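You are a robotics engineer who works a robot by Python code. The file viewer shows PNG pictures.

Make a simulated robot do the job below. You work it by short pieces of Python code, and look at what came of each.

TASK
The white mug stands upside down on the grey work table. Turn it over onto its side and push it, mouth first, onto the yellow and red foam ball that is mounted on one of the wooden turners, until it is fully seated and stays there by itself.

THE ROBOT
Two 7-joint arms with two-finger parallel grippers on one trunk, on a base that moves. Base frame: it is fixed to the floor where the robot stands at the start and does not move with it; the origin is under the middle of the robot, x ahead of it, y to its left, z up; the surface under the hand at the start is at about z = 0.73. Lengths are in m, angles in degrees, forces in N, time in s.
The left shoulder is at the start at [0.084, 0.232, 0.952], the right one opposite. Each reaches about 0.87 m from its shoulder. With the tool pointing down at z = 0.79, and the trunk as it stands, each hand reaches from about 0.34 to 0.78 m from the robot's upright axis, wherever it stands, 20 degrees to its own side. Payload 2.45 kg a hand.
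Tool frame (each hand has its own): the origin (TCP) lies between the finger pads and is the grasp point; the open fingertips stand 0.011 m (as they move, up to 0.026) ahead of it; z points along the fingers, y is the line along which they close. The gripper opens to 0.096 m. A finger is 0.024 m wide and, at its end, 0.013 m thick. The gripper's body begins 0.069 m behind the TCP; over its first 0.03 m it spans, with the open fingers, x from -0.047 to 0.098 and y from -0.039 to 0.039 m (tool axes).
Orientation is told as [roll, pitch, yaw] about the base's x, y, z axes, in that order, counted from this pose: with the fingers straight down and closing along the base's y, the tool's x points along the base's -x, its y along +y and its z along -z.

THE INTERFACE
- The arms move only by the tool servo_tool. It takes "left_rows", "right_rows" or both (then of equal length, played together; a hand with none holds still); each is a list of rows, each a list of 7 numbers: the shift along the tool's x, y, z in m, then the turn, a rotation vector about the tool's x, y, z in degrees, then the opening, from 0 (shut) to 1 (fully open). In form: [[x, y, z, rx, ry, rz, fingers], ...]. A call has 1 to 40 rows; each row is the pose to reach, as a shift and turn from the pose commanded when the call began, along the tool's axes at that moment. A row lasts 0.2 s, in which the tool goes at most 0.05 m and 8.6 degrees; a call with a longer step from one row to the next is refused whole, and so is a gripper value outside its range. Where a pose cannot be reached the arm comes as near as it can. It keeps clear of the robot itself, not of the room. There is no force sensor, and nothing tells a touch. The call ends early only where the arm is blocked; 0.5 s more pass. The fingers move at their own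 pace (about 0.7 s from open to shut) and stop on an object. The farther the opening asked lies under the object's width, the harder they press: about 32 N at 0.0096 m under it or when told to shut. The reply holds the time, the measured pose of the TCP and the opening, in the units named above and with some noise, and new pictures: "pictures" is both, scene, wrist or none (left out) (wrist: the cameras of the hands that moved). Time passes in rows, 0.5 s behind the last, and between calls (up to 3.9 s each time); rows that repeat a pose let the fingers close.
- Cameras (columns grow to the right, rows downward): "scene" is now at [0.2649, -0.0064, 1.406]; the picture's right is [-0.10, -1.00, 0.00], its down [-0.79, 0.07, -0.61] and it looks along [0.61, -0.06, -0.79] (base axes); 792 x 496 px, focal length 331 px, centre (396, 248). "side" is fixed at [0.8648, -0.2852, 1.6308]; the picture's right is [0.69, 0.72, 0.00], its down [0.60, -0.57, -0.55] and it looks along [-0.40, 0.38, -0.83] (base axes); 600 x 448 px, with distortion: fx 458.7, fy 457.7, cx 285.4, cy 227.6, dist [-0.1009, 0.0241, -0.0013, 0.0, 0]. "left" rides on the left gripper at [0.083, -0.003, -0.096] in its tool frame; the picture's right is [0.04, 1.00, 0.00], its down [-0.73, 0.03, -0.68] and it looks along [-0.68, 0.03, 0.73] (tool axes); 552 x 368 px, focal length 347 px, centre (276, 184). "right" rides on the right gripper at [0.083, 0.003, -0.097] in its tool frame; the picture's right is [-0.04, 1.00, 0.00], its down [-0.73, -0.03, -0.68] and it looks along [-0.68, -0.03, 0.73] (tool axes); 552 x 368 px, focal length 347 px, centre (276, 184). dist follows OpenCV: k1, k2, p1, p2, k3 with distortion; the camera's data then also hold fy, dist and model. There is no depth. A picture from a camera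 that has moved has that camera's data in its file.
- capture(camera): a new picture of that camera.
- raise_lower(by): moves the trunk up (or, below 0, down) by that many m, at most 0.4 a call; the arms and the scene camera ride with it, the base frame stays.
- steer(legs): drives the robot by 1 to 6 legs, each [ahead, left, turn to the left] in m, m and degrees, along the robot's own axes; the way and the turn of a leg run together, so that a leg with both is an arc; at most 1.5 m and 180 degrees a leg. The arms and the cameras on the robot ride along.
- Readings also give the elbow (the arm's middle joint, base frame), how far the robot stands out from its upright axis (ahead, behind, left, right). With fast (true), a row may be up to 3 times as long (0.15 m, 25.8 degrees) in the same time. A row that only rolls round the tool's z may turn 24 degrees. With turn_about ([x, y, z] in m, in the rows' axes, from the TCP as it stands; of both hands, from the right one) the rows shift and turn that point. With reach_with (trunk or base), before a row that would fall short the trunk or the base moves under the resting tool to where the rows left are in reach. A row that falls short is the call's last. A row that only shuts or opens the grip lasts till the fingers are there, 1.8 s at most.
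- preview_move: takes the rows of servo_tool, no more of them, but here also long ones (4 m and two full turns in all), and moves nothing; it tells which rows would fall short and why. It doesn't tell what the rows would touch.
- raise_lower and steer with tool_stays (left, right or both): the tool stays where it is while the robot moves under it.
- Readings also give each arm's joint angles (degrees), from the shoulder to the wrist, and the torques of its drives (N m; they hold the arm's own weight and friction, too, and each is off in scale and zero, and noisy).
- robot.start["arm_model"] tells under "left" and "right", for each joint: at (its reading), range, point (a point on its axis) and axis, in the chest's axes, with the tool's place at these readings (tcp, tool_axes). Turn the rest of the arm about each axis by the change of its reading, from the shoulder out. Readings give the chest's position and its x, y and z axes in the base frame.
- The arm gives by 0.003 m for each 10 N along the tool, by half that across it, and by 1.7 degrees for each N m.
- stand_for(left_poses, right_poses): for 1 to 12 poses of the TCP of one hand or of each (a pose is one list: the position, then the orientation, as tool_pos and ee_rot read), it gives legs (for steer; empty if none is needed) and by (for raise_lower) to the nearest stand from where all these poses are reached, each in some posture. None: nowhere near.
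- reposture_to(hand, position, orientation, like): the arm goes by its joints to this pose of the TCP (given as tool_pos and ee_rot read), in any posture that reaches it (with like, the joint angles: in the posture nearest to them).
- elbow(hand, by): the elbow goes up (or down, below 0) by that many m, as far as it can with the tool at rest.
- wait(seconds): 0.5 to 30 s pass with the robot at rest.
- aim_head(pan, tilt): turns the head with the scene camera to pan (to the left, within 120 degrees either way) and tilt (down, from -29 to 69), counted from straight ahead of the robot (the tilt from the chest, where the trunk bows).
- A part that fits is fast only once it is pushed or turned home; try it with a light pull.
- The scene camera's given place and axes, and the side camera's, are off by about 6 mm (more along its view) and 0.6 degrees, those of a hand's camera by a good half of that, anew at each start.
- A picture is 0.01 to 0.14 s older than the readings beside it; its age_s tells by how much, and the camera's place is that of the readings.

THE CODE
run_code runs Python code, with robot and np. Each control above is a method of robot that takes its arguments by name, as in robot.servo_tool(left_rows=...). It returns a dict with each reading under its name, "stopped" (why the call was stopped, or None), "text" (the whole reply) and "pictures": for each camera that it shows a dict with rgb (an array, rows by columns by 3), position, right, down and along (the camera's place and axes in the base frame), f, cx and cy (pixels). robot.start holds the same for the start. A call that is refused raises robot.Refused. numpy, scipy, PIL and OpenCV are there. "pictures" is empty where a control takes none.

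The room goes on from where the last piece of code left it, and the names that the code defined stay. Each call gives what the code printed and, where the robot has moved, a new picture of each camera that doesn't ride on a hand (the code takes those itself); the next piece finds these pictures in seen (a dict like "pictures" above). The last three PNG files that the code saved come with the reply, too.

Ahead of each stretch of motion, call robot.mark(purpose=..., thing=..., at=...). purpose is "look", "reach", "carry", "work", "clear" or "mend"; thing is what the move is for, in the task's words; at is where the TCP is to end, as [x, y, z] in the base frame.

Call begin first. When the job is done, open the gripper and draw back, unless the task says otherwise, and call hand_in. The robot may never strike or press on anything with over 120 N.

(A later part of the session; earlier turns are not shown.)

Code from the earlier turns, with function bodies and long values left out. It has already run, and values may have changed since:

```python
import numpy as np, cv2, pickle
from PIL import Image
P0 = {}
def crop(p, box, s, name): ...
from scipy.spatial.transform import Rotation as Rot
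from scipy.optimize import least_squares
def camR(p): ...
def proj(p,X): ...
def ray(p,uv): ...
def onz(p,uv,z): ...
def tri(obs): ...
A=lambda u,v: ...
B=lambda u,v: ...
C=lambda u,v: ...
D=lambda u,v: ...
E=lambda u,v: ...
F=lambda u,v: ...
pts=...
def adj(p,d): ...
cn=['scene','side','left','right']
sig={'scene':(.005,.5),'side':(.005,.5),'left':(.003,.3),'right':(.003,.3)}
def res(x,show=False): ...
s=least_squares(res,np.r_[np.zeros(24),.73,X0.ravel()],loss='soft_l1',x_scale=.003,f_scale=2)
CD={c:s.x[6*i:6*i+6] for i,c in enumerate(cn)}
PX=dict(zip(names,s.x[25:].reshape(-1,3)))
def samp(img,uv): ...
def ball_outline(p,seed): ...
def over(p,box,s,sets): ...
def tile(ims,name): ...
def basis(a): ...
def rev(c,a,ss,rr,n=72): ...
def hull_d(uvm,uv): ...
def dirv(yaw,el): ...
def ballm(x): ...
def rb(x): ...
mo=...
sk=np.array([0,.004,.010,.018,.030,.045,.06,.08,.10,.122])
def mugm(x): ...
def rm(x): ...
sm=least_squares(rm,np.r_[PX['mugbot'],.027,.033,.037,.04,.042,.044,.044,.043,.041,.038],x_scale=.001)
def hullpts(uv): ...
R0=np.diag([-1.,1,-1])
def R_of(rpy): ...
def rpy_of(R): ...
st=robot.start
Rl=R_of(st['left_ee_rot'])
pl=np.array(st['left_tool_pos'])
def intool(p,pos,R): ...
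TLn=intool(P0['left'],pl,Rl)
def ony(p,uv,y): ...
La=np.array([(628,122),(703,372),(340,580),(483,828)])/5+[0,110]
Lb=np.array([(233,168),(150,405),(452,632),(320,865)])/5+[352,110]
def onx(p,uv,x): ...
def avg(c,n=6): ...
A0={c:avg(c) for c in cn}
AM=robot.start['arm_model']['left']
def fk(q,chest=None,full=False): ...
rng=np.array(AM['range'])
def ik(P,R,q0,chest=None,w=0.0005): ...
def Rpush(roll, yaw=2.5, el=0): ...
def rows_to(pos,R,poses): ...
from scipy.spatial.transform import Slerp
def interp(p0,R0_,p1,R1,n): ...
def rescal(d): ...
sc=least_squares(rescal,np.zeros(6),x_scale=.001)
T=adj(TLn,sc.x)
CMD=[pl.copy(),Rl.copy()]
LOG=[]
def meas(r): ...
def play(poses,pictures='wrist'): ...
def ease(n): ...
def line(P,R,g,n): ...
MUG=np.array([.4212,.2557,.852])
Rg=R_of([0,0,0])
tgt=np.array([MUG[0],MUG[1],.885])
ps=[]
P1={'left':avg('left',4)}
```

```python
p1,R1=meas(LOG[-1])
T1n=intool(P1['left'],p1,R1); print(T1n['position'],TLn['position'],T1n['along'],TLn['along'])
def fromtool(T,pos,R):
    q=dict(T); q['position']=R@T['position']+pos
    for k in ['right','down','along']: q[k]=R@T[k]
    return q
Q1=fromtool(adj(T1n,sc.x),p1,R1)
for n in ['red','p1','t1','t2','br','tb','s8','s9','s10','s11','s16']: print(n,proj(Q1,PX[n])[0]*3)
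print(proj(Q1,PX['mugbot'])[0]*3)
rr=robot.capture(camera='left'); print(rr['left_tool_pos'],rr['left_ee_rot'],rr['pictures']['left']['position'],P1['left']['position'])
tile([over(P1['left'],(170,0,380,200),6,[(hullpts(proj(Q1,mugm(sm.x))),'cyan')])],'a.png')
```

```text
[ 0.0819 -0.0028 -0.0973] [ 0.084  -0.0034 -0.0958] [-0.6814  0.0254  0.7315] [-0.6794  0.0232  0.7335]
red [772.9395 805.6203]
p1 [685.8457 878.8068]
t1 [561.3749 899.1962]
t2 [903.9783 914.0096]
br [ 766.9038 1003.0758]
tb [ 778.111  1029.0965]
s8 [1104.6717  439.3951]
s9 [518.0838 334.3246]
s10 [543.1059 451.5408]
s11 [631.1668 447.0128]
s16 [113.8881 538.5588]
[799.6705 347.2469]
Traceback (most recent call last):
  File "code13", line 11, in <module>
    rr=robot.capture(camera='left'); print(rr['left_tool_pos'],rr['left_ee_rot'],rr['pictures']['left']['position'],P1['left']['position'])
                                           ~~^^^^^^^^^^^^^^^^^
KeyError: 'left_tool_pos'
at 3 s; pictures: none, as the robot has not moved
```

```python
for i in range(4):
    rr=robot.capture(camera='left'); p=rr['pictures']['left']; print(p['position'],p['along'],p['right'])
print(rr.keys()); print(P1['left']['position'])
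Tn=dict(TLn); Tn['position']=np.array([.083,-.003,-.0963])
for k in ['right','down','along']: Tn[k]=(TLn[k]+T1n[k])/2
def toolpose(p):
    R=camR(p)@camR(Tn).T; return p['position']-R@Tn['position'],R
tp0,tR0=toolpose(P0['left']); tp1,tR1=toolpose(P1['left']); print(tp0,rpy_of(tR0),tp1,rpy_of(tR1))
G=lambda u,v:('left1',(u/3,v/3))
for n,uv in {'red':(781,814),'p1':(694,886),'t1':(570,906),'t2':(911,920),'br':(773,1007),'tb':(784,1032),'s8':(1116,455),'s9':(529,353),'s16':(123,553)}.items():
    pts[n]=(pts[n][0],[o for o in pts[n][1] if o[0]!='left1']+[G(*uv)])
# base ring (outer edge) and outline, snapped to edges
def snap(p,uv,cen,w=2.0):
    out=[]
    for q in uv:
        d=(q-cen)/np.linalg.norm(q-cen); ts=np.arange(-w,w,.05); v=samp(p['rgb'],q+ts[:,None]*d)
        out.append(q+ts[np.linalg.norm(np.gradient(v,axis=0),axis=1).argmax()]*d)
    return np.array(out)
ring=np.array([(821,223),(900,238),(965,283),(998,337),(1007,383),(993,445),(950,497),(890,526),(820,536),(750,524),(690,490),(648,437),(634,385),(648,315),(695,261),(755,232)])/3
ring=snap(P1['left'],ring,np.array([820,380])/3,1.2)
ol=np.array([(622,10),(590,70),(565,140),(549,210),(543,290),(552,360),(580,425),(620,478),(665,515),(740,549),(820,561),(900,552),(980,520),(1040,470),(1080,400),(1098,310),(1096,230),(1080,150),(1055,75),(1026,15)])/3
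ol=snap(P1['left'],ol,np.array([820,270])/3,2)
def cams_of(x):
    cams={c:adj(P0[c],x[6*i:6*i+6]) for i,c in enumerate(cn) if c!='left'}
    T=adj(Tn,x[12:18]); cams['T']=T
    cams['left']=fromtool(T,tp0,tR0); cams['left1']=fromtool(T,tp1,tR1); return cams
names=list(pts); NP=len(names)
def res2(x,show=False):
    cams=cams_of(x); r=[]
    for i,c in enumerate(cn):
        r+=list(x[6*i:6*i+3]/sig[c][0])+list(np.degrees(x[6*i+3:6*i+6])/sig[c][1])
    zt=x[24]; X=x[25:25+3*NP].reshape(-1,3); y=x[25+3*NP:]
    r.append((zt-.73)/.006)
    for n,Xi in zip(names,X):
        if pts[n][0]: r.append((Xi[2]-zt)/.0003)
        e=[(proj(cams[c],Xi)[0]-uv) for c,uv in pts[n][1]]
        if show: print(n,Xi,np.round(e,1).tolist())
        for k in e: r+=list(k/.3)
    mb=X[names.index('mugbot')]
    rp=onz(cams['left1'],ring,mb[2]); e=np.linalg.norm(rp[:,:2]-mb[:2],axis=1)-y[0]
    if show: print('ring',y[0],e*1000)
    r+=list(e/.0002)
    a=ony(cams['T'],La,-y[1]); b=ony(cams['T'],Lb,y[1])
    r+=list(((a-b)[:,[0,2]]).ravel()/.0005); r+=list((a[[0,2],0]+a[[1,3],0]+b[[0,2],0]+b[[1,3],0])/4/.0007); r.append((y[1]-.0485)/.001)
    if show: print(a,b)
    return np.array(r)
s2=least_squares(res2,np.r_[s.x[:12],np.zeros(6),s.x[18:],.026,.048],loss='soft_l1',x_scale=.003,f_scale=2)
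res2(s2.x,True); Q=cams_of(s2.x); ZT=s2.x[24]; PX=dict(zip(names,s2.x[25:25+3*NP].reshape(-1,3)))
CD={c:s2.x[6*i:6*i+6] for i,c in enumerate(cn)}
for c in cn: print(c,CD[c][:3],np.degrees(CD[c][3:]))
print('ZT',ZT,'pad',s2.x[-1])
mo['left1']=ol
def rm(x):
    r=[hull_d(proj(Q[c],mugm(x)),mo[c]) for c in mo]
    sl=np.diff(x[3:])/np.diff(sk)
    return np.concatenate(r+[(x[:3]-PX['mugbot'])/.0005,np.diff(sl)*[.3,.3,.5,1,2,3,3,3]])
sm=least_squares(rm,sm.x,x_scale=.001)
print(sm.x[:3],np.c_[sk,sm.x[3:]],np.round(sm.fun,1))
tile([over(P1['left'],(170,0,380,200),6,[(hullpts(proj(Q['left1'],mugm(sm.x))),'cyan'),(ring,'red'),(ol,'red')])],'a.png')
```

```text
[0.337  0.2512 0.9849] [ 0.6788  0.0254 -0.7339] [-0.0396  0.9992 -0.0021]
[0.337  0.2512 0.9849] [ 0.6788  0.0254 -0.7339] [-0.0396  0.9992 -0.0021]
[0.337  0.2512 0.9849] [ 0.6788  0.0254 -0.7339] [-0.0396  0.9992 -0.0021]
[0.337  0.2512 0.9849] [ 0.6788  0.0254 -0.7339] [-0.0396  0.9992 -0.0021]
dict_keys(['stopped', 'text', 'taken', 'pictures'])
[0.337  0.2512 0.9849]
[0.5032 0.2996 1.1223] [ 0.0525  0.2801 -0.0405] [0.4198 0.2543 0.8884] [0.0475 0.1199 0.0405]
red [0.7193 0.2508 0.7374] [[0.1, 0.1], [0.1, 0.0], [0.1, -0.0], [-0.1, 0.0]]
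p1 [0.7804 0.2109 0.7374] [[0.0, 0.1], [0.1, -0.0], [0.1, 0.1], [-0.2, -0.1]]
t1 [0.8015 0.151  0.7373] [[-0.1, -0.2], [0.0, -0.2], [0.1, 0.1], [-0.2, -0.1]]
t2 [0.8085 0.3143 0.7374] [[0.0, -0.1], [-0.0, 0.1], [0.2, -0.1], [-0.1, -0.1]]
p2 [0.7434 0.3118 0.7373] [[0.0, 0.0], [-0.1, -0.1], [0.0, 0.1]]
br [0.9087 0.248  0.7374] [[0.0, 0.0], [-0.1, -0.1], [0.0, 0.3], [0.0, -0.1]]
tb [0.9418 0.2543 0.7373] [[0.1, -0.1], [-0.1, -0.1], [0.0, 0.1], [0.0, -0.1]]
s8 [0.5237 0.3491 0.7374] [[0.1, 0.2], [-0.0, 0.2], [0.1, 0.1]]
s9 [0.4949 0.18   0.7374] [[0.0, 0.1], [0.1, 0.1], [-0.0, -0.0]]
s10 [0.5351 0.1809 0.7374] [[0.1, 0.2], [0.2, 0.1]]
s11 [0.5324 0.2077 0.7374] [[-0.0, -0.0], [-0.0, -0.0]]
s12 [0.5522 0.0927 0.7374] [[-0.1, -0.0], [-0.1, 0.1]]
s13 [ 0.4803 -0.0279  0.7373] [[0.1, -0.1], [0.0, -0.2]]
s14 [ 0.482  -0.0076  0.7374] [[0.1, 0.0], [0.1, -0.0]]
s16 [0.5762 0.0364 0.7373] [[0.1, 0.1], [-0.1, -0.1], [0.1, 0.2]]
s18 [ 0.6429 -0.1761  0.7374] [[0.0, -0.1], [0.1, 0.0], [-0.0, -0.1]]
pink [ 0.8753 -0.1033  0.7374] [[0.0, -0.1], [0.0, -0.0]]
s20 [ 0.543  -0.285   0.7373] [[0.3, -0.1], [0.3, -0.1], [-0.0, -0.0]]
s21 [ 0.5474 -0.3261  0.7374] [[0.0, 0.1], [-0.0, 0.0], [0.0, 0.0]]
s22 [ 0.7801 -0.333   0.7374] [[-0.3, 0.0], [-0.2, 0.0]]
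knot [ 0.5955 -0.208   0.7553] [[-0.1, 0.3], [0.1, -0.1], [-0.1, 0.2]]
knot2 [ 0.6403 -0.2805  0.7549] [[-0.2, -0.0], [-0.3, 0.1], [0.1, 0.0]]
bcR [ 0.5441 -0.1058  0.7517] [[-0.1, -0.1], [-0.4, 0.2], [0.2, 0.0]]
scrTL [ 0.8489 -0.0062  0.9194] [[0.1, -0.1], [0.0, -0.1]]
scrTR [ 0.8534 -0.065   0.9174] [[-0.0, 0.1], [-0.0, 0.1]]
scr2a [ 0.899  -0.1604  0.9112] [[-0.1, 0.1], [-0.1, 0.1]]
scr2b [ 0.9055 -0.218   0.9145] [[0.1, -0.1], [0.1, -0.1]]
mugbot [0.4225 0.2583 0.8592] [[-0.2, -0.3], [0.0, -0.1]]
ring 0.026609744479074382 [-0.0415  0.019  -0.1027 -0.0547  0.1974 -0.0159 -0.029   0.0023  0.0622 -0.0255 -0.0068 -0.0503  0.1203 -0.154   0.045   0.0464]
[[ 0.0106 -0.0486  0.0064]
 [-0.0132 -0.0486  0.0059]
 [ 0.0133 -0.0486 -0.0377]
 [-0.0098 -0.0486 -0.0377]] [[ 0.0108  0.0486  0.0058]
 [-0.0132  0.0486  0.006 ]
 [ 0.0126  0.0486 -0.0374]
 [-0.01    0.0486 -0.0378]]
scene [0.0085 0.0039 0.0005] [0.365  0.1087 0.0685]
side [-0.0064  0.01   -0.0059] [ 0.1578 -0.0169 -0.4016]
left [0.0007 0.005  0.0015] [-0.0878 -0.3333  0.0537]
right [0.0018 0.004  0.0017] [-0.0659  0.0082  0.0515]
ZT 0.7373699055809069 pad 0.04856021043865697
[0.4227 0.2584 0.8592] [[0.     0.0312]
 [0.004  0.036 ]
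 [0.01   0.04  ]
 [0.018  0.0426]
 [0.03   0.0448]
 [0.045  0.0464]
 [0.06   0.0468]
 [0.08   0.0465]
 [0.1    0.0451]
 [0.122  0.0395]] [-0.4 -0.5 -0.4 -0.1  0.  -0.  -0.1 -0.2 -0.8 -0.8  0.2  0.3 -0.1 -0.3 -0.2 -0.1  0.  -0.2 -0.   0.2 -0.4 -0.8 -0.8 -0.6 -0.2  0.  -0.1 -0.5 -0.5 -0.6 -0.3
 -0.4  0.2  0.2 -0.  -0.   0.   0.5  0.5  0.  -0.3 -0.4 -0.3 -0.1  0.1  0.1 -0.1 -0.3 -0.   0.2  0.3  0.2  0.4  0.1  0.3 -0.2 -0.2 -0.1  0.1  0.3 -0.1  0.2
  0.4  0.2  0.7 -0.   0.3  0.1 -0.1 -0.2 -0.1 -0.1 -0.1 -0.2 -0.1 -0.2 -0.5]
at 3 s; pictures: a.png
```

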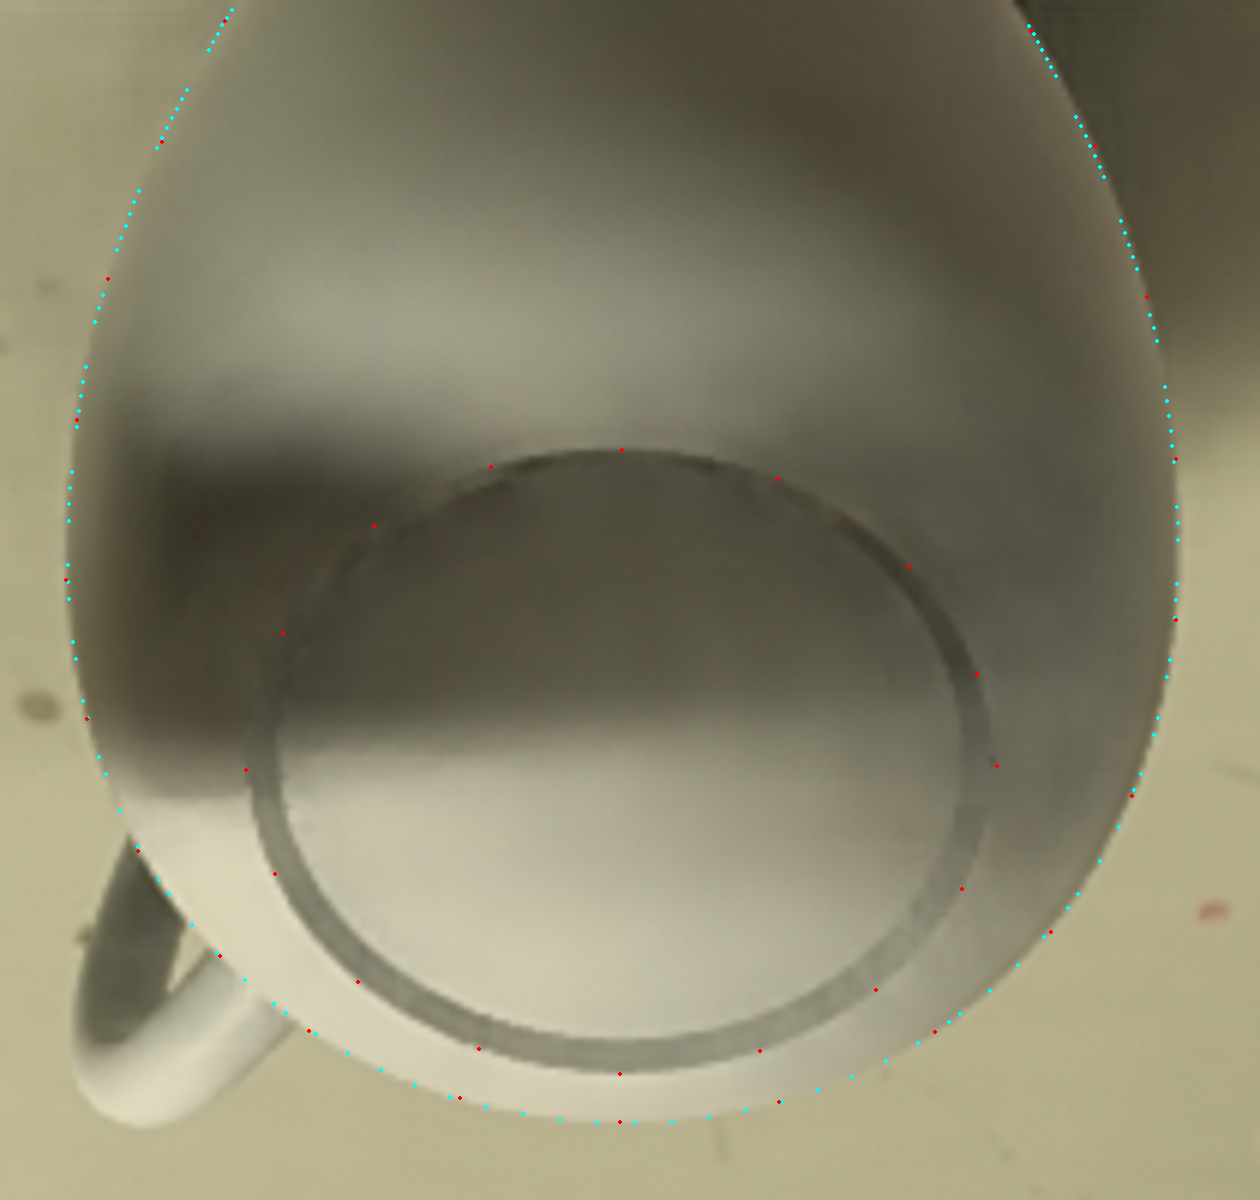

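```python
MUG=sm.x[:3].copy(); PROF=sm.x[3:].copy(); MH=MUG[2]-ZT
cur=(tp1*2+p1)/3
d=np.r_[MUG[:2]-tp1[:2],MUG[2]-.042-cur[2]]; print(d)
robot.mark(purpose='reach',thing='white mug',at=[float(v) for v in cur+d])
ps=[(CMD[0]+np.r_[d[:2]*min(1,(i+1)/2.5),d[2]*t],Rg,1) for i,t in enumerate(ease(8))]
r=play(ps)
P2={'left':avg('left',4)}
tp2,tR2=toolpose(P2['left']); print(tp2,rpy_of(tR2))
Q2=fromtool(Q['T'],tp2,tR2)
tile([over(P2['left'],(0,0,552,368),3,[(hullpts(proj(Q2,mugm(sm.x))),'cyan')])],'a.png')
```

```text
[ 0.0029  0.0041 -0.0709]
stopped None pos [0.4212 0.2584 0.8144] rpy [-0.1, -0.2, 0.1] err mm [-2.9 -1.4  0.3] deg [-0.1 -0.2  0.1] grip 0.096
 q [144.8, 61.9, -118.1, 128.8, -74.4, 83.5, -118.0] tau [11.2, -4.56, 7.49, -2.49, -0.11, -0.36, 0.01] elbow [0.2417, 0.5212, 1.0524] chest [0.0686, 0.0007, 0.958]
[0.4228 0.2575 0.8164] [ 0.0097 -0.0409  0.0602]
at 5 s; pictures: scene, side, a.png
```

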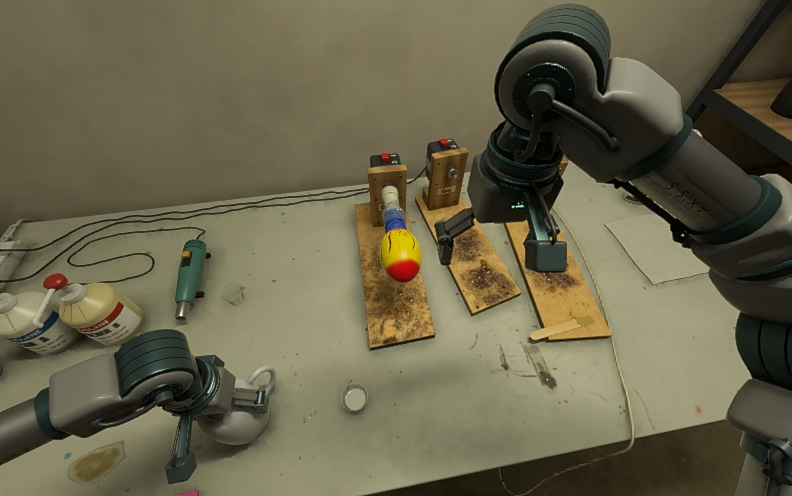

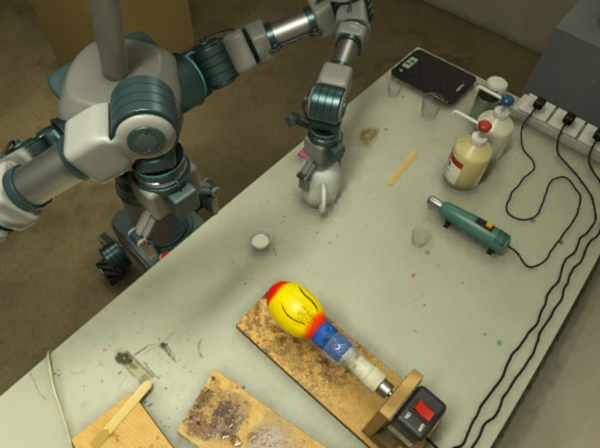

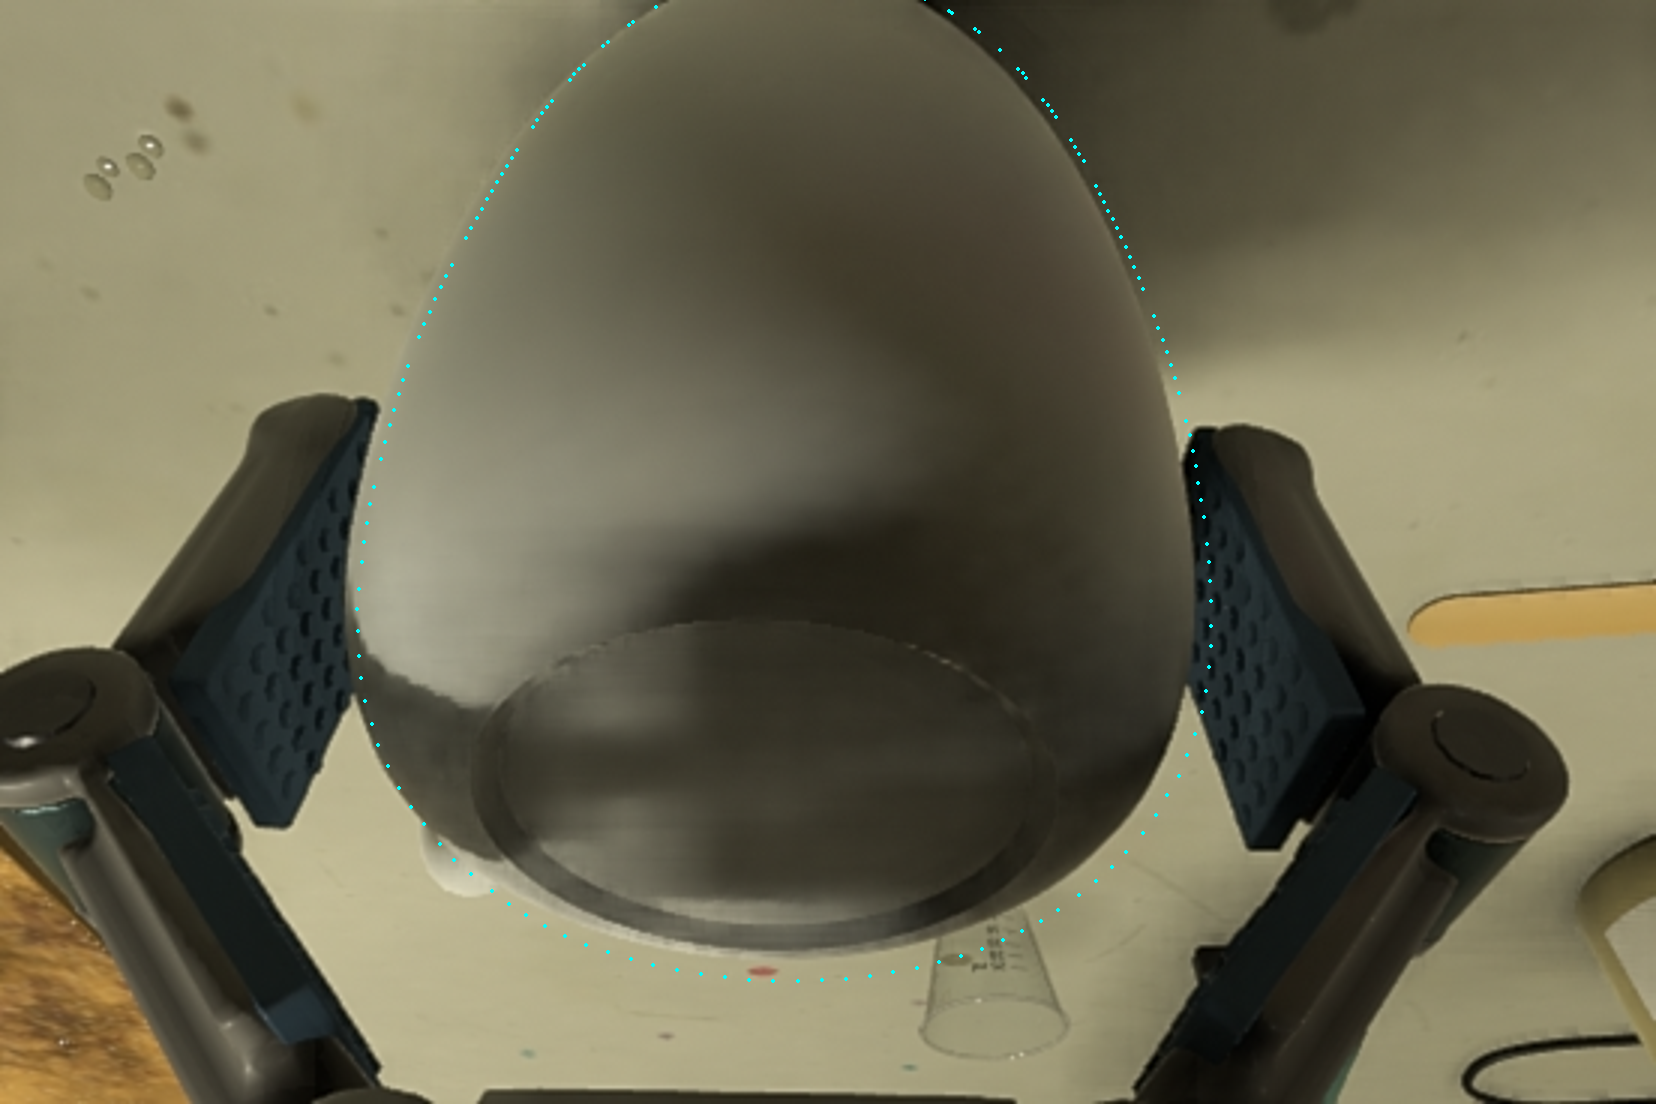

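```python
ring2=np.array([(765,620),(860,630),(945,660),(1010,705),(1045,750),(1055,795),(1035,850),(985,895),(900,932),(790,949),(690,940),(600,910),(520,862),(478,810),(472,760),(497,710),(565,662),(660,629)])/3
ring2=snap(P2['left'],ring2,np.array([765,785])/3,1.2)
ol2=np.array([(650,8),(590,52),(530,115),(480,190),(430,285),(395,370),(370,460),(352,540),(347,610),(357,700),(385,775),(560,900),(670,944),(790,958),(900,946),(1010,910),(1100,850),(1160,770),(1186,690),(1195,600),(1190,510),(1172,405),(1145,310),(1105,215),(1055,130),(1000,65),(940,14)])/3
ol2=snap(P2['left'],ol2,np.array([770,560])/3,2)
H2=lambda u,v:('left2',(u/3,v/3))
for n,uv in {'red':(762,971),'p1':(666,1036),'t1':(528,1053),'t2':(909,1067),'p2':(918,1002)}.items():
    pts[n]=(pts[n][0],[o for o in pts[n][1] if o[0]!='left2']+[H2(*uv)])
G2=lambda u,v:('left1',(u/3,v/3))
pts['d1']=(1,[G2(354,5),H2(178,108)]); pts['d2']=(1,[G2(365,31),H2(196,141)]); pts['d3']=(1,[G2(471,277),H2(271,311)]); 
pts['d3']=(1,[G2(409,173),H2(271,311)]); pts['d4']=(1,[G2(500,106),H2(381,233)]); pts['d5']=(1,[G2(1346,193),H2(1464,336)])
names=list(pts); NP=len(names)
def cams3(x):
    cams={c:adj(P0[c],x[6*i:6*i+6]) for i,c in enumerate(cn) if c!='left'}
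    T=adj(Tn,x[12:18]); cams['T']=T; z=x[-18:].reshape(3,6)
    for k,(n,p,R) in enumerate([('left',tp0,tR0),('left1',tp1,tR1),('left2',tp2,tR2)]):
        cams[n+'_tool']=(p+z[k,:3],Rot.from_rotvec(z[k,3:]).as_matrix()@R)
        cams[n]=fromtool(T,*cams[n+'_tool'])
    return cams
def res3(x,show=False):
    cams=cams3(x); r=[]
    for i,c in enumerate(cn):
        r+=list(x[6*i:6*i+3]/sig[c][0])+list(np.degrees(x[6*i+3:6*i+6])/sig[c][1])
    z=x[-18:].reshape(3,6); r+=list(z[:,:3].ravel()/.0008)+list(np.degrees(z[:,3:]).ravel()/.12)
    zt=x[24]; X=x[25:25+3*NP].reshape(-1,3); y=x[25+3*NP:]
    r.append((zt-.73)/.005)
    for n,Xi in zip(names,X):
        if pts[n][0]: r.append((Xi[2]-zt)/.0003)
        e=[(proj(cams[c],Xi)[0]-uv) for c,uv in pts[n][1]]
        if show and np.abs(e).max()>.4: print(n,Xi,np.round(e,1).tolist())
        for k in e: r+=list(k/.3)
    mb=X[names.index('mugbot')]
    for c,rg in (('left1',ring),('left2',ring2)):
        rp=onz(cams[c],rg,mb[2]); e=np.linalg.norm(rp[:,:2]-mb[:2],axis=1)-y[0]
        if show: print('ring',y[0],np.round(e*1000,1))
        r+=list(e/.0003)
    a=ony(cams['T'],La,-y[1]); b=ony(cams['T'],Lb,y[1])
    r+=list(((a-b)[:,[0,2]]).ravel()/.0005); r+=list((a[[0,2],0]+a[[1,3],0]+b[[0,2],0]+b[[1,3],0])/4/.0007); r.append((y[1]-.0485)/.001)
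    if show: print(a,b,z)
    return np.array(r)
X0=np.array([PX[n] if n in PX else onz(Q['left1'],pts[n][1][0][1],ZT)[0] for n in names])
s3=least_squares(res3,np.r_[s2.x[:25],X0.ravel(),s2.x[-2:],np.zeros(18)],loss='soft_l1',x_scale=.003,f_scale=2)
res3(s3.x,True); Q=cams3(s3.x); ZT=s3.x[24]; PX=dict(zip(names,s3.x[25:25+3*NP].reshape(-1,3)))
CD={c:s3.x[6*i:6*i+6] for i,c in enumerate(cn)}
for c in cn: print(c,CD[c][:3],np.degrees(CD[c][3:]))
RINGR=s3.x[25+3*NP]
print('ZT',ZT,'pad',s3.x[26+3*NP],'mug',PX['mugbot'])
mo['left2']=ol2
sm=least_squares(rm,sm.x,x_scale=.001)
print(sm.x[:3],np.c_[sk,sm.x[3:]],np.round(sm.fun,1))
p,R=Q['left2_tool']; print('mug base in tool',R.T@(sm.x[:3]-p))
tile([over(P2['left'],(0,0,552,368),3,[(hullpts(proj(Q['left2'],mugm(sm.x))),'cyan'),(ring2,'red'),(ol2,'red')])],'a.png')
```

```text
mugbot [0.4232 0.2575 0.8561] [[-0.2, -0.4], [0.1, 0.0]]
ring 0.02690190465042152 [-0.   0.1 -0.1  0.   0.3  0.   0.   0.   0.1  0.   0.1  0.   0.2 -0.1  0.1  0.1]
ring 0.02690190465042152 [ 0.2  0.  -0.1 -0.1 -0.2 -0.  -0.1 -0.1  0.1  0.4  0.1 -0.8 -0.5  0.2  0.1  0.  -0.1 -0.1]
[[ 0.0106 -0.0487  0.0075]
 [-0.0132 -0.0487  0.007 ]
 [ 0.0132 -0.0487 -0.0366]
 [-0.01   -0.0487 -0.0366]] [[ 0.0108  0.0487  0.0072]
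 [-0.0132  0.0487  0.0073]
 [ 0.0128  0.0487 -0.0364]
 [-0.0098  0.0487 -0.0367]] [[-0.      0.0001  0.0007 -0.0001 -0.0012 -0.0001]
 [-0.0001 -0.0008 -0.0006  0.0007  0.0008 -0.0006]
 [-0.0001  0.0005 -0.0002 -0.0005 -0.001   0.0003]]
scene [0.0076 0.0014 0.0016] [0.3341 0.0911 0.0389]
side [-0.0029  0.0057 -0.0026] [ 0.1037 -0.027  -0.416 ]
left [0.001  0.0052 0.0024] [ 0.0239 -0.3461  0.0557]
right [0.0021 0.001  0.0014] [-0.156  -0.0048 -0.0096]
ZT 0.7336811976326572 pad 0.048711275910955275 mug [0.4232 0.2575 0.8561]
[0.4232 0.2575 0.8559] [[0.     0.0242]
 [0.004  0.0364]
 [0.01   0.0406]
 [0.018  0.0433]
 [0.03   0.0454]
 [0.045  0.0468]
 [0.06   0.0474]
 [0.08   0.0469]
 [0.1    0.0448]
 [0.122  0.0401]] [-0.6 -0.7 -0.6 -0.3 -0.1 -0.1 -0.3 -0.4 -0.9 -1.   0.2  0.8  0.2 -0.4 -0.3 -0.3  0.   0.2  0.2  0.  -0.6 -1.  -1.1 -0.8 -0.2 -0.  -0.2 -0.6 -0.7 -0.6 -0.3
 -0.2  0.3  0.1 -0.  -0.  -0.   0.4  0.7  0.1 -0.3 -0.5 -0.4 -0.2  0.  -0.   0.4 -0.5  0.2 -0.1 -0.  -0.1  0.3 -0.1  0.3 -0.1 -0.1  0.   0.2  0.2 -0.  -0.
  0.2  0.5  0.6  0.4 -0.3 -0.2 -0.2 -0.9  0.7 -0.7  0.5  0.2  0.2  1.7  0.1 -3.2 -1.  -0.   2.5  1.6 -0.2 -0.7 -0.7  0.2  0.1  0.   0.3  0.4 -0.2 -0.   0.2
 -0.1 -0.  -0.4 -0.7 -0.1 -0.1 -0.1 -0.1 -0.2 -0.2 -0.3]
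mug base in tool [-0.0006 -0.0005 -0.0398]
at 5 s; pictures: a.png
```

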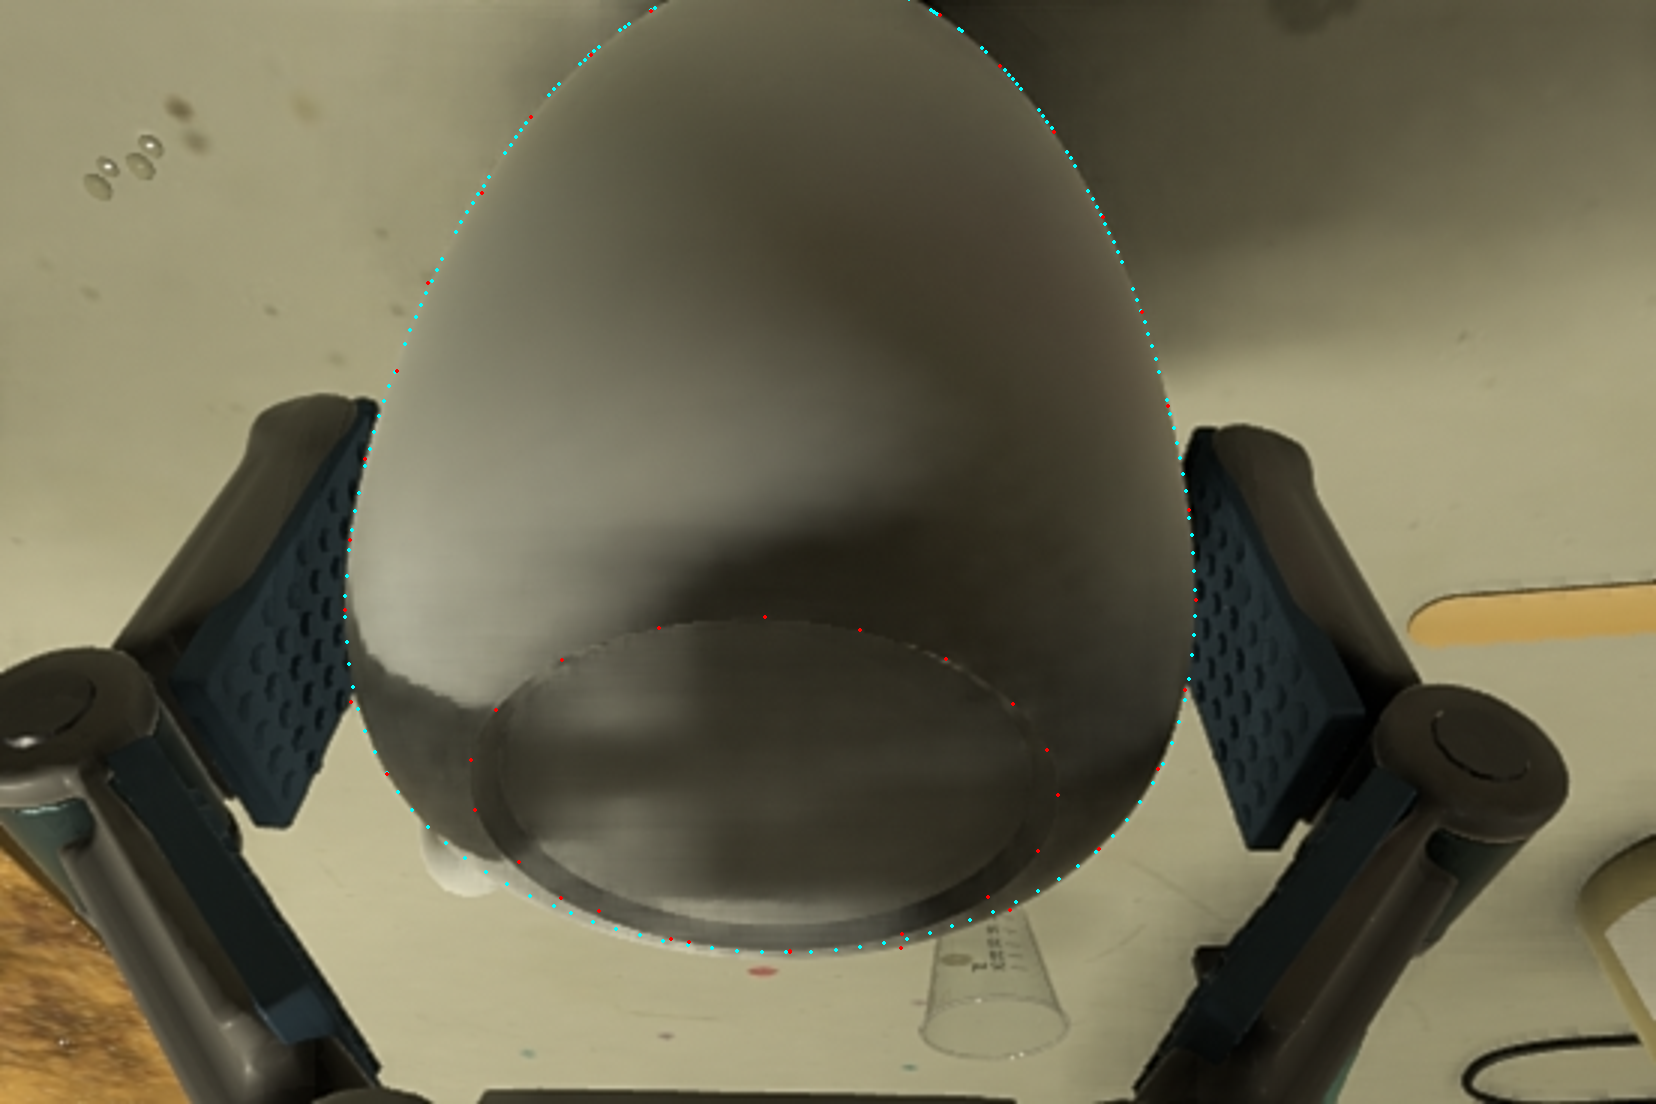

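```python
MUG=sm.x[:3].copy(); PROF=sm.x[3:].copy(); MH=MUG[2]-ZT
r=play([(CMD[0],CMD[1],.75)])
P3={'left':avg('left',4)}
Image.fromarray(P3['left']['rgb']).resize((1104,736),Image.BICUBIC).save('a.png')
BH={'scene':np.array([(143,750),(150,680),(178,605),(215,556),(410,563),(450,610),(485,680),(508,760),(511,820),(497,890),(465,950),(410,998),(340,1016),(270,1000),(205,940),(163,860),(146,800)])/9+[365,170],
'right':(np.array([(920,56),(850,70),(790,107),(735,175),(690,260),(667,350),(666,430),(684,520),(720,590),(1040,585),(1092,505),(1128,405),(1141,310),(1130,225),(1095,150),(1040,94),(980,65)])-[585,0])/6+[320,90],
'side':np.array([(205,91),(150,98),(100,126),(68,175),(57,235),(70,300),(102,370),(150,437),(210,495),(280,537),(350,554),(528,360),(512,300),(478,235),(420,170),(350,122),(275,97)])/8+[260,270]}
# edge pairs along the shaft: (camera, point, segment)
SE={'blue':{'side':np.array([(425,572),(490,628),(560,432),(612,482)])/8+[260,270],'scene':np.array([(182,495),(186,530),(368,485),(373,515)])/9+[365,170],'right':(np.array([(744,650),(741,685),(969,660),(965,700)])-[585,0])/6+[320,90]},
'cap':{'side':np.array([(828,903),(893,968),(935,778),(1000,838)])/8+[260,270],'scene':np.array([(153,190),(157,230),(297,180),(302,220)])/9+[365,170],'right':(np.array([(725,940),(724,975),(892,950),(887,990)])-[585,0])/6+[320,90]}}
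def linedist(p,uv,c,a):
    d=ray(p,uv); n=np.cross(d,a); n/=np.linalg.norm(n,axis=1,keepdims=True); return np.abs(n@(c-p['position']))
def rb(x,shaft=True):
    r=[hull_d(proj(Q[c],ballm(x)),BH[c]) for c in BH]
    if shaft:
        for k,n in enumerate(SE):
            for c in SE[n]: r.append((linedist(Q[c],SE[n][c],x[:3],dirv(x[3],x[4]))-x[8+k])/.0015)
    return np.concatenate(r)
for sh in (False,True):
    sb2=least_squares(rb,np.r_[.645,-.046,.90,.04,0,.058,.039,2,.024,.022],args=(sh,),loss='soft_l1',f_scale=.5,x_scale=[.001]*3+[.02,.02,.001,.001,.1,.001,.001])
    print(sb2.x,np.degrees(sb2.x[3:5]),np.std(sb2.fun))
print(np.round(sb2.fun,1))
print(PX['scrTL'],PX['scrTR'])
e=onz(Q['right'],[(100+813/4,19/4),(100+848/4,929/4),(100+1296/4,2/4),(100+1135/4,905/4)],PX['bcR'][2]); print(e,np.degrees(np.arctan2((e[1]-e[0])[1],(e[1]-e[0])[0])),np.degrees(np.arctan2((e[3]-e[2])[1],(e[3]-e[2])[0])))
bm=ballm(sb2.x)
tile([over(A0['scene'],(370,215,430,290),8,[(hullpts(proj(Q['scene'],bm)),'cyan')]),over(A0['side'],(260,270,340,350),7,[(hullpts(proj(Q['side'],bm)),'cyan')]),over(A0['right'],(320,90,425,210),5,[(hullpts(proj(Q['right'],bm)),'cyan')])],'b.png')
```

```text
stopped None pos [0.4213 0.2582 0.8147] rpy [-0.3, 0.0, 0.0] err mm [-2.8 -1.6  0.6] deg [-0.3  0.   0. ] grip 0.093
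 q [144.8, 61.9, -118.0, 128.8, -74.2, 83.5, -118.1] tau [11.71, -4.46, 7.31, -2.63, 0.0, -0.09, -0.08] elbow [0.239, 0.5215, 1.049] chest [0.0689, 0.0007, 0.9579]
[ 0.6488 -0.0461  0.9004  0.0095 -0.0466  0.0591  0.0388  2.2106  0.024   0.022 ] [ 0.5435 -2.6693] 0.7241244826389892
[ 0.6482 -0.0462  0.9014  0.0256  0.0042  0.0584  0.0387  2.1935  0.0208  0.0175] [1.4676 0.239 ] 0.7572675201169119
[-1.3 -1.5 -1.6 -1.1 -0.2 -0.2  0.1  0.7  0.9  0.9  0.8  0.6  0.3  0.1 -0.8 -1.2 -1.  -0.1 -0.1 -0.5 -1.4 -0.9 -0.1 -0.2 -0.1  0.3 -0.7 -0.6 -0.1  0.6  0.8
  0.6  0.2 -0.1 -0.5 -0.2  0.  -0.1 -0.2 -0.5 -0.3  0.5  1.1  1.5  1.4  0.3  0.6  1.2  1.5  1.1  0.1  0.3 -0.  -1.3 -1.7 -0.1 -0.   0.4  0.3 -0.4 -0.5  0.8
  1.3 -0.8 -0.2 -0.9 -1.2  0.1  0.3  0.3 -0.1  0.3 -0.1  0.5  0.9]
[ 0.8522 -0.0093  0.9172] [ 0.8567 -0.0685  0.9154]
[[ 0.5453 -0.1096  0.7481]
 [ 0.9623 -0.0869  0.7481]
 [ 0.5463  0.0302  0.7481]
 [ 0.949   0.0519  0.7481]] 3.120901058190688 3.0902327785326458
at 6 s; pictures: scene, side, a.png, b.png
```

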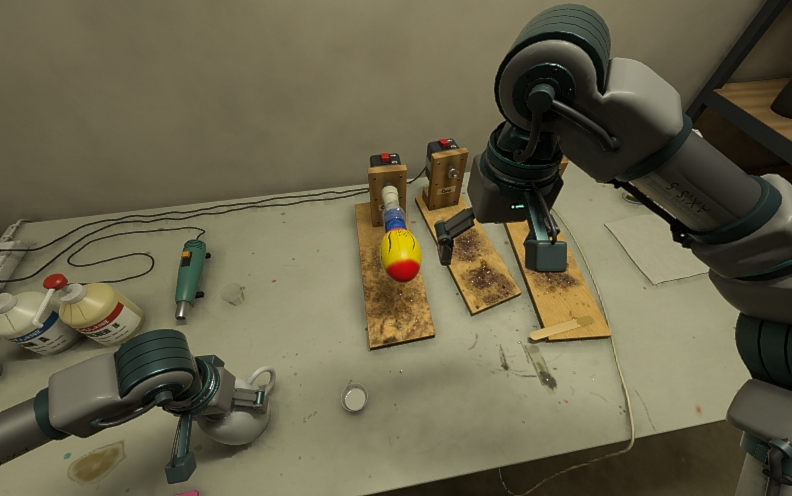

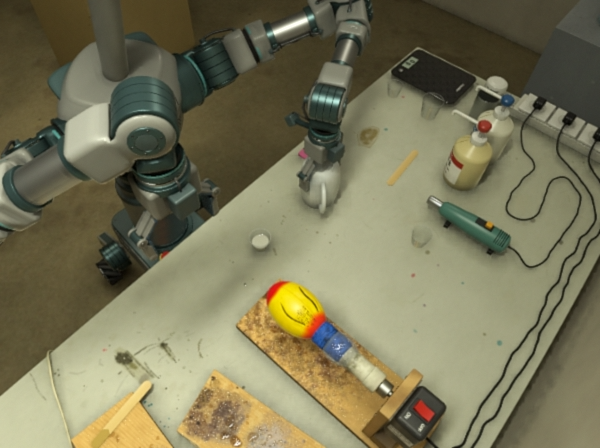

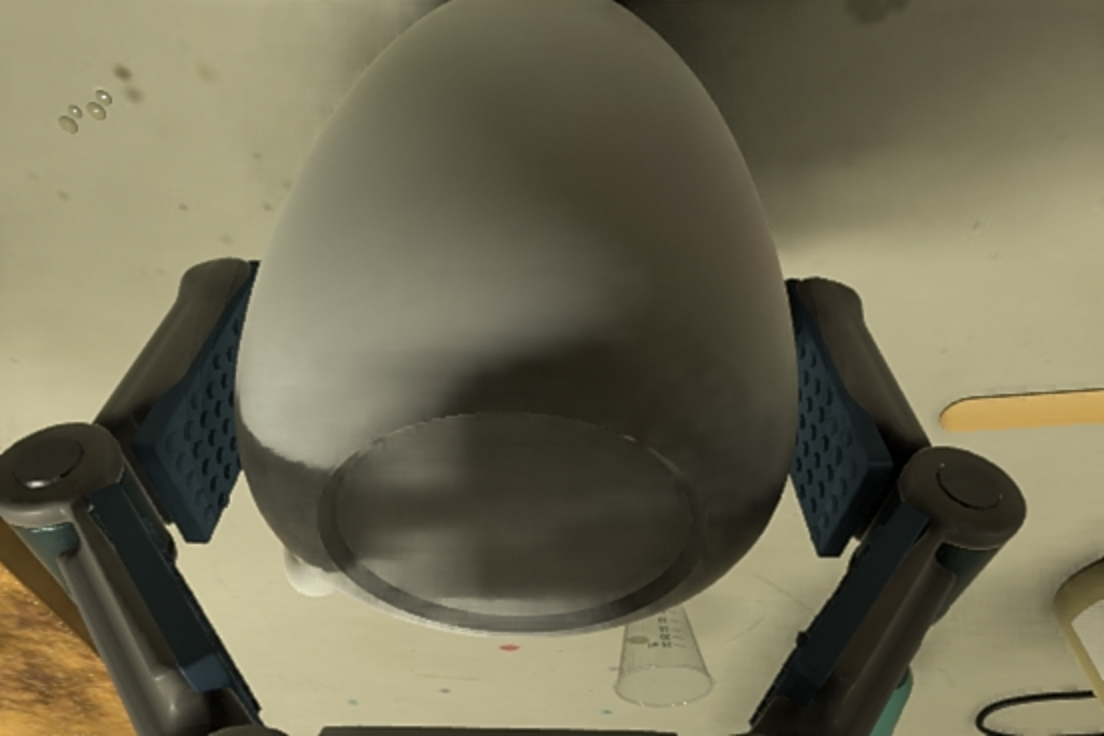

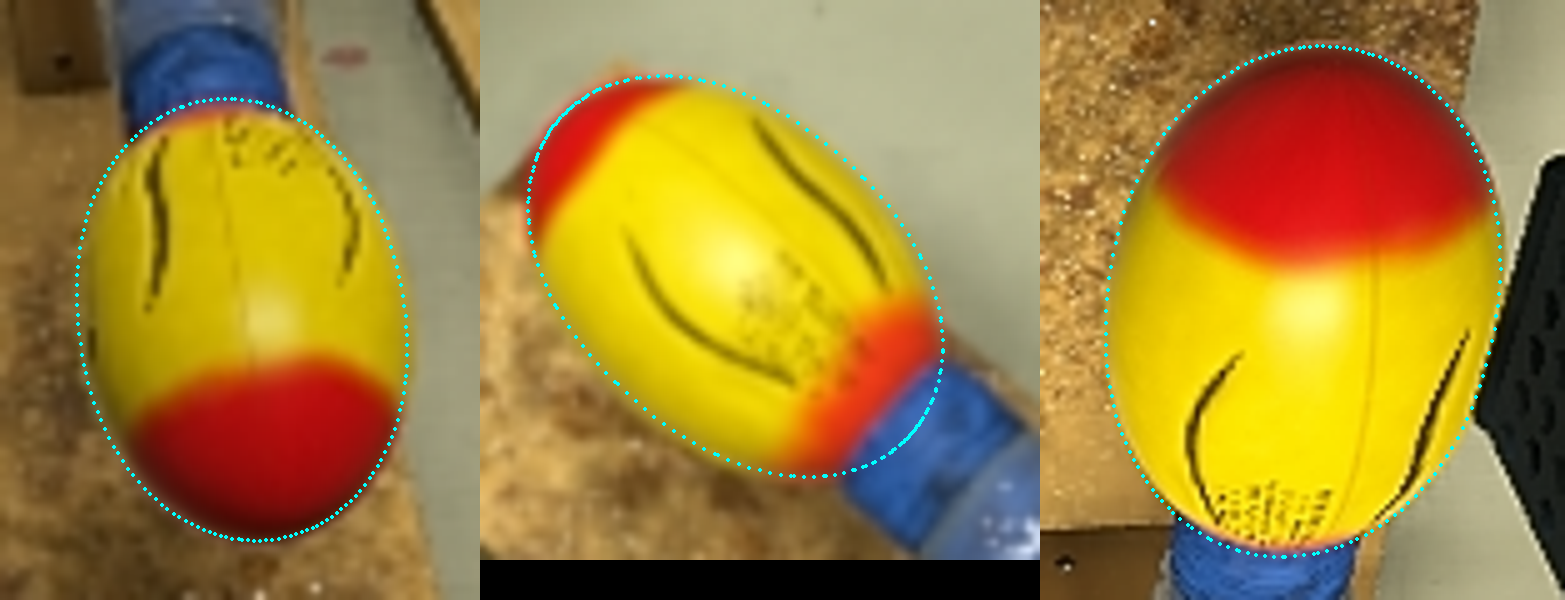

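```python
N3=len(s3.x)
def res4(x):
    global Q
    Q=cams3(x[:N3]); return np.r_[res3(x[:N3]),rb(x[N3:])/.35]
s4=least_squares(res4,np.r_[s3.x,sb2.x],loss='soft_l1',x_scale=np.r_[np.full(N3,.003),[.003]*3,.03,.03,.003,.003,.2,.003,.003],f_scale=2,max_nfev=30)
res4(s4.x); res3(s4.x[:N3],True); xb=s4.x[N3:]; print(xb,np.degrees(xb[3:5])); print(np.round(rb(xb),1))
CD={c:s4.x[6*i:6*i+6] for i,c in enumerate(cn)}
for c in cn: print(c,CD[c][:3],np.degrees(CD[c][3:]))
PX=dict(zip(names,s4.x[25:25+3*NP].reshape(-1,3))); ZT=s4.x[24]; print(ZT,PX['mugbot'],PX['scrTL'],PX['scrTR'])
bm=ballm(xb)
tile([over(A0['scene'],(370,215,430,290),8,[(hullpts(proj(Q['scene'],bm)),'cyan')]),over(A0['side'],(260,270,340,350),7,[(hullpts(proj(Q['side'],bm)),'cyan')]),over(A0['right'],(320,90,425,210),5,[(hullpts(proj(Q['right'],bm)),'cyan')])],'b.png')
```

```text
bcR [ 0.5459 -0.1097  0.7497] [[0.2, -0.2], [-0.4, 0.4], [0.5, -0.1]]
ring 0.026872797278589787 [-0.   0.1 -0.1  0.   0.3  0.   0.   0.   0.1  0.   0.1  0.   0.2 -0.1  0.1  0.1]
ring 0.026872797278589787 [ 0.2  0.  -0.1 -0.1 -0.2 -0.  -0.1 -0.1  0.1  0.3  0.1 -0.8 -0.5  0.2  0.1  0.  -0.1 -0.1]
[[ 0.0106 -0.0487  0.0062]
 [-0.0132 -0.0487  0.0057]
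 [ 0.0132 -0.0487 -0.0379]
 [-0.01   -0.0487 -0.0379]] [[ 0.0108  0.0487  0.0059]
 [-0.0132  0.0487  0.006 ]
 [ 0.0127  0.0487 -0.0376]
 [-0.0098  0.0487 -0.0379]] [[-0.      0.0001  0.0005 -0.0001 -0.001   0.    ]
 [-0.0001 -0.0008 -0.0006  0.0006  0.0008 -0.0005]
 [-0.0001  0.0005 -0.0001 -0.0005 -0.0011  0.0004]]
[ 0.6487 -0.0468  0.9015  0.0329 -0.0214  0.0591  0.0387  2.1444  0.0208  0.0177] [ 1.8835 -1.2235]
[-0.4 -0.7 -0.7 -0.3 -0.2 -0.4 -0.4  0.1  0.2  0.1 -0.  -0.1 -0.   0.2 -0.3 -0.4 -0.2 -0.1  0.2 -0.1 -1.  -0.5  0.2  0.1  0.3  0.5 -0.9 -1.  -0.5  0.2  0.5
  0.3 -0.1 -0.3 -0.1  0.1  0.2  0.  -0.  -0.4 -0.2  0.3  0.8  1.   0.6 -0.2  0.5  1.2  1.7  1.4  0.5  0.  -0.3 -1.  -1.4  0.4  0.5  0.1 -0.1 -0.2 -0.2  0.6
  1.1 -1.2 -0.6 -0.6 -0.8 -0.1  0.2  0.5  0.1  0.5  0.1  0.4  0.8]
scene [0.0089 0.003  0.0034] [0.2198 0.1712 0.0758]
side [-0.0061  0.0023 -0.0039] [ 0.3654 -0.1833 -0.4368]
left [0.001  0.0051 0.0012] [ 0.0192 -0.333   0.0251]
right [ 0.0026 -0.0002 -0.0003] [-0.0585 -0.1309  0.0001]
0.7351442486628766 [0.4232 0.2575 0.8575] [ 0.8587 -0.0084  0.9133] [ 0.8639 -0.0683  0.9109]
at 6 s; pictures: b.png
```

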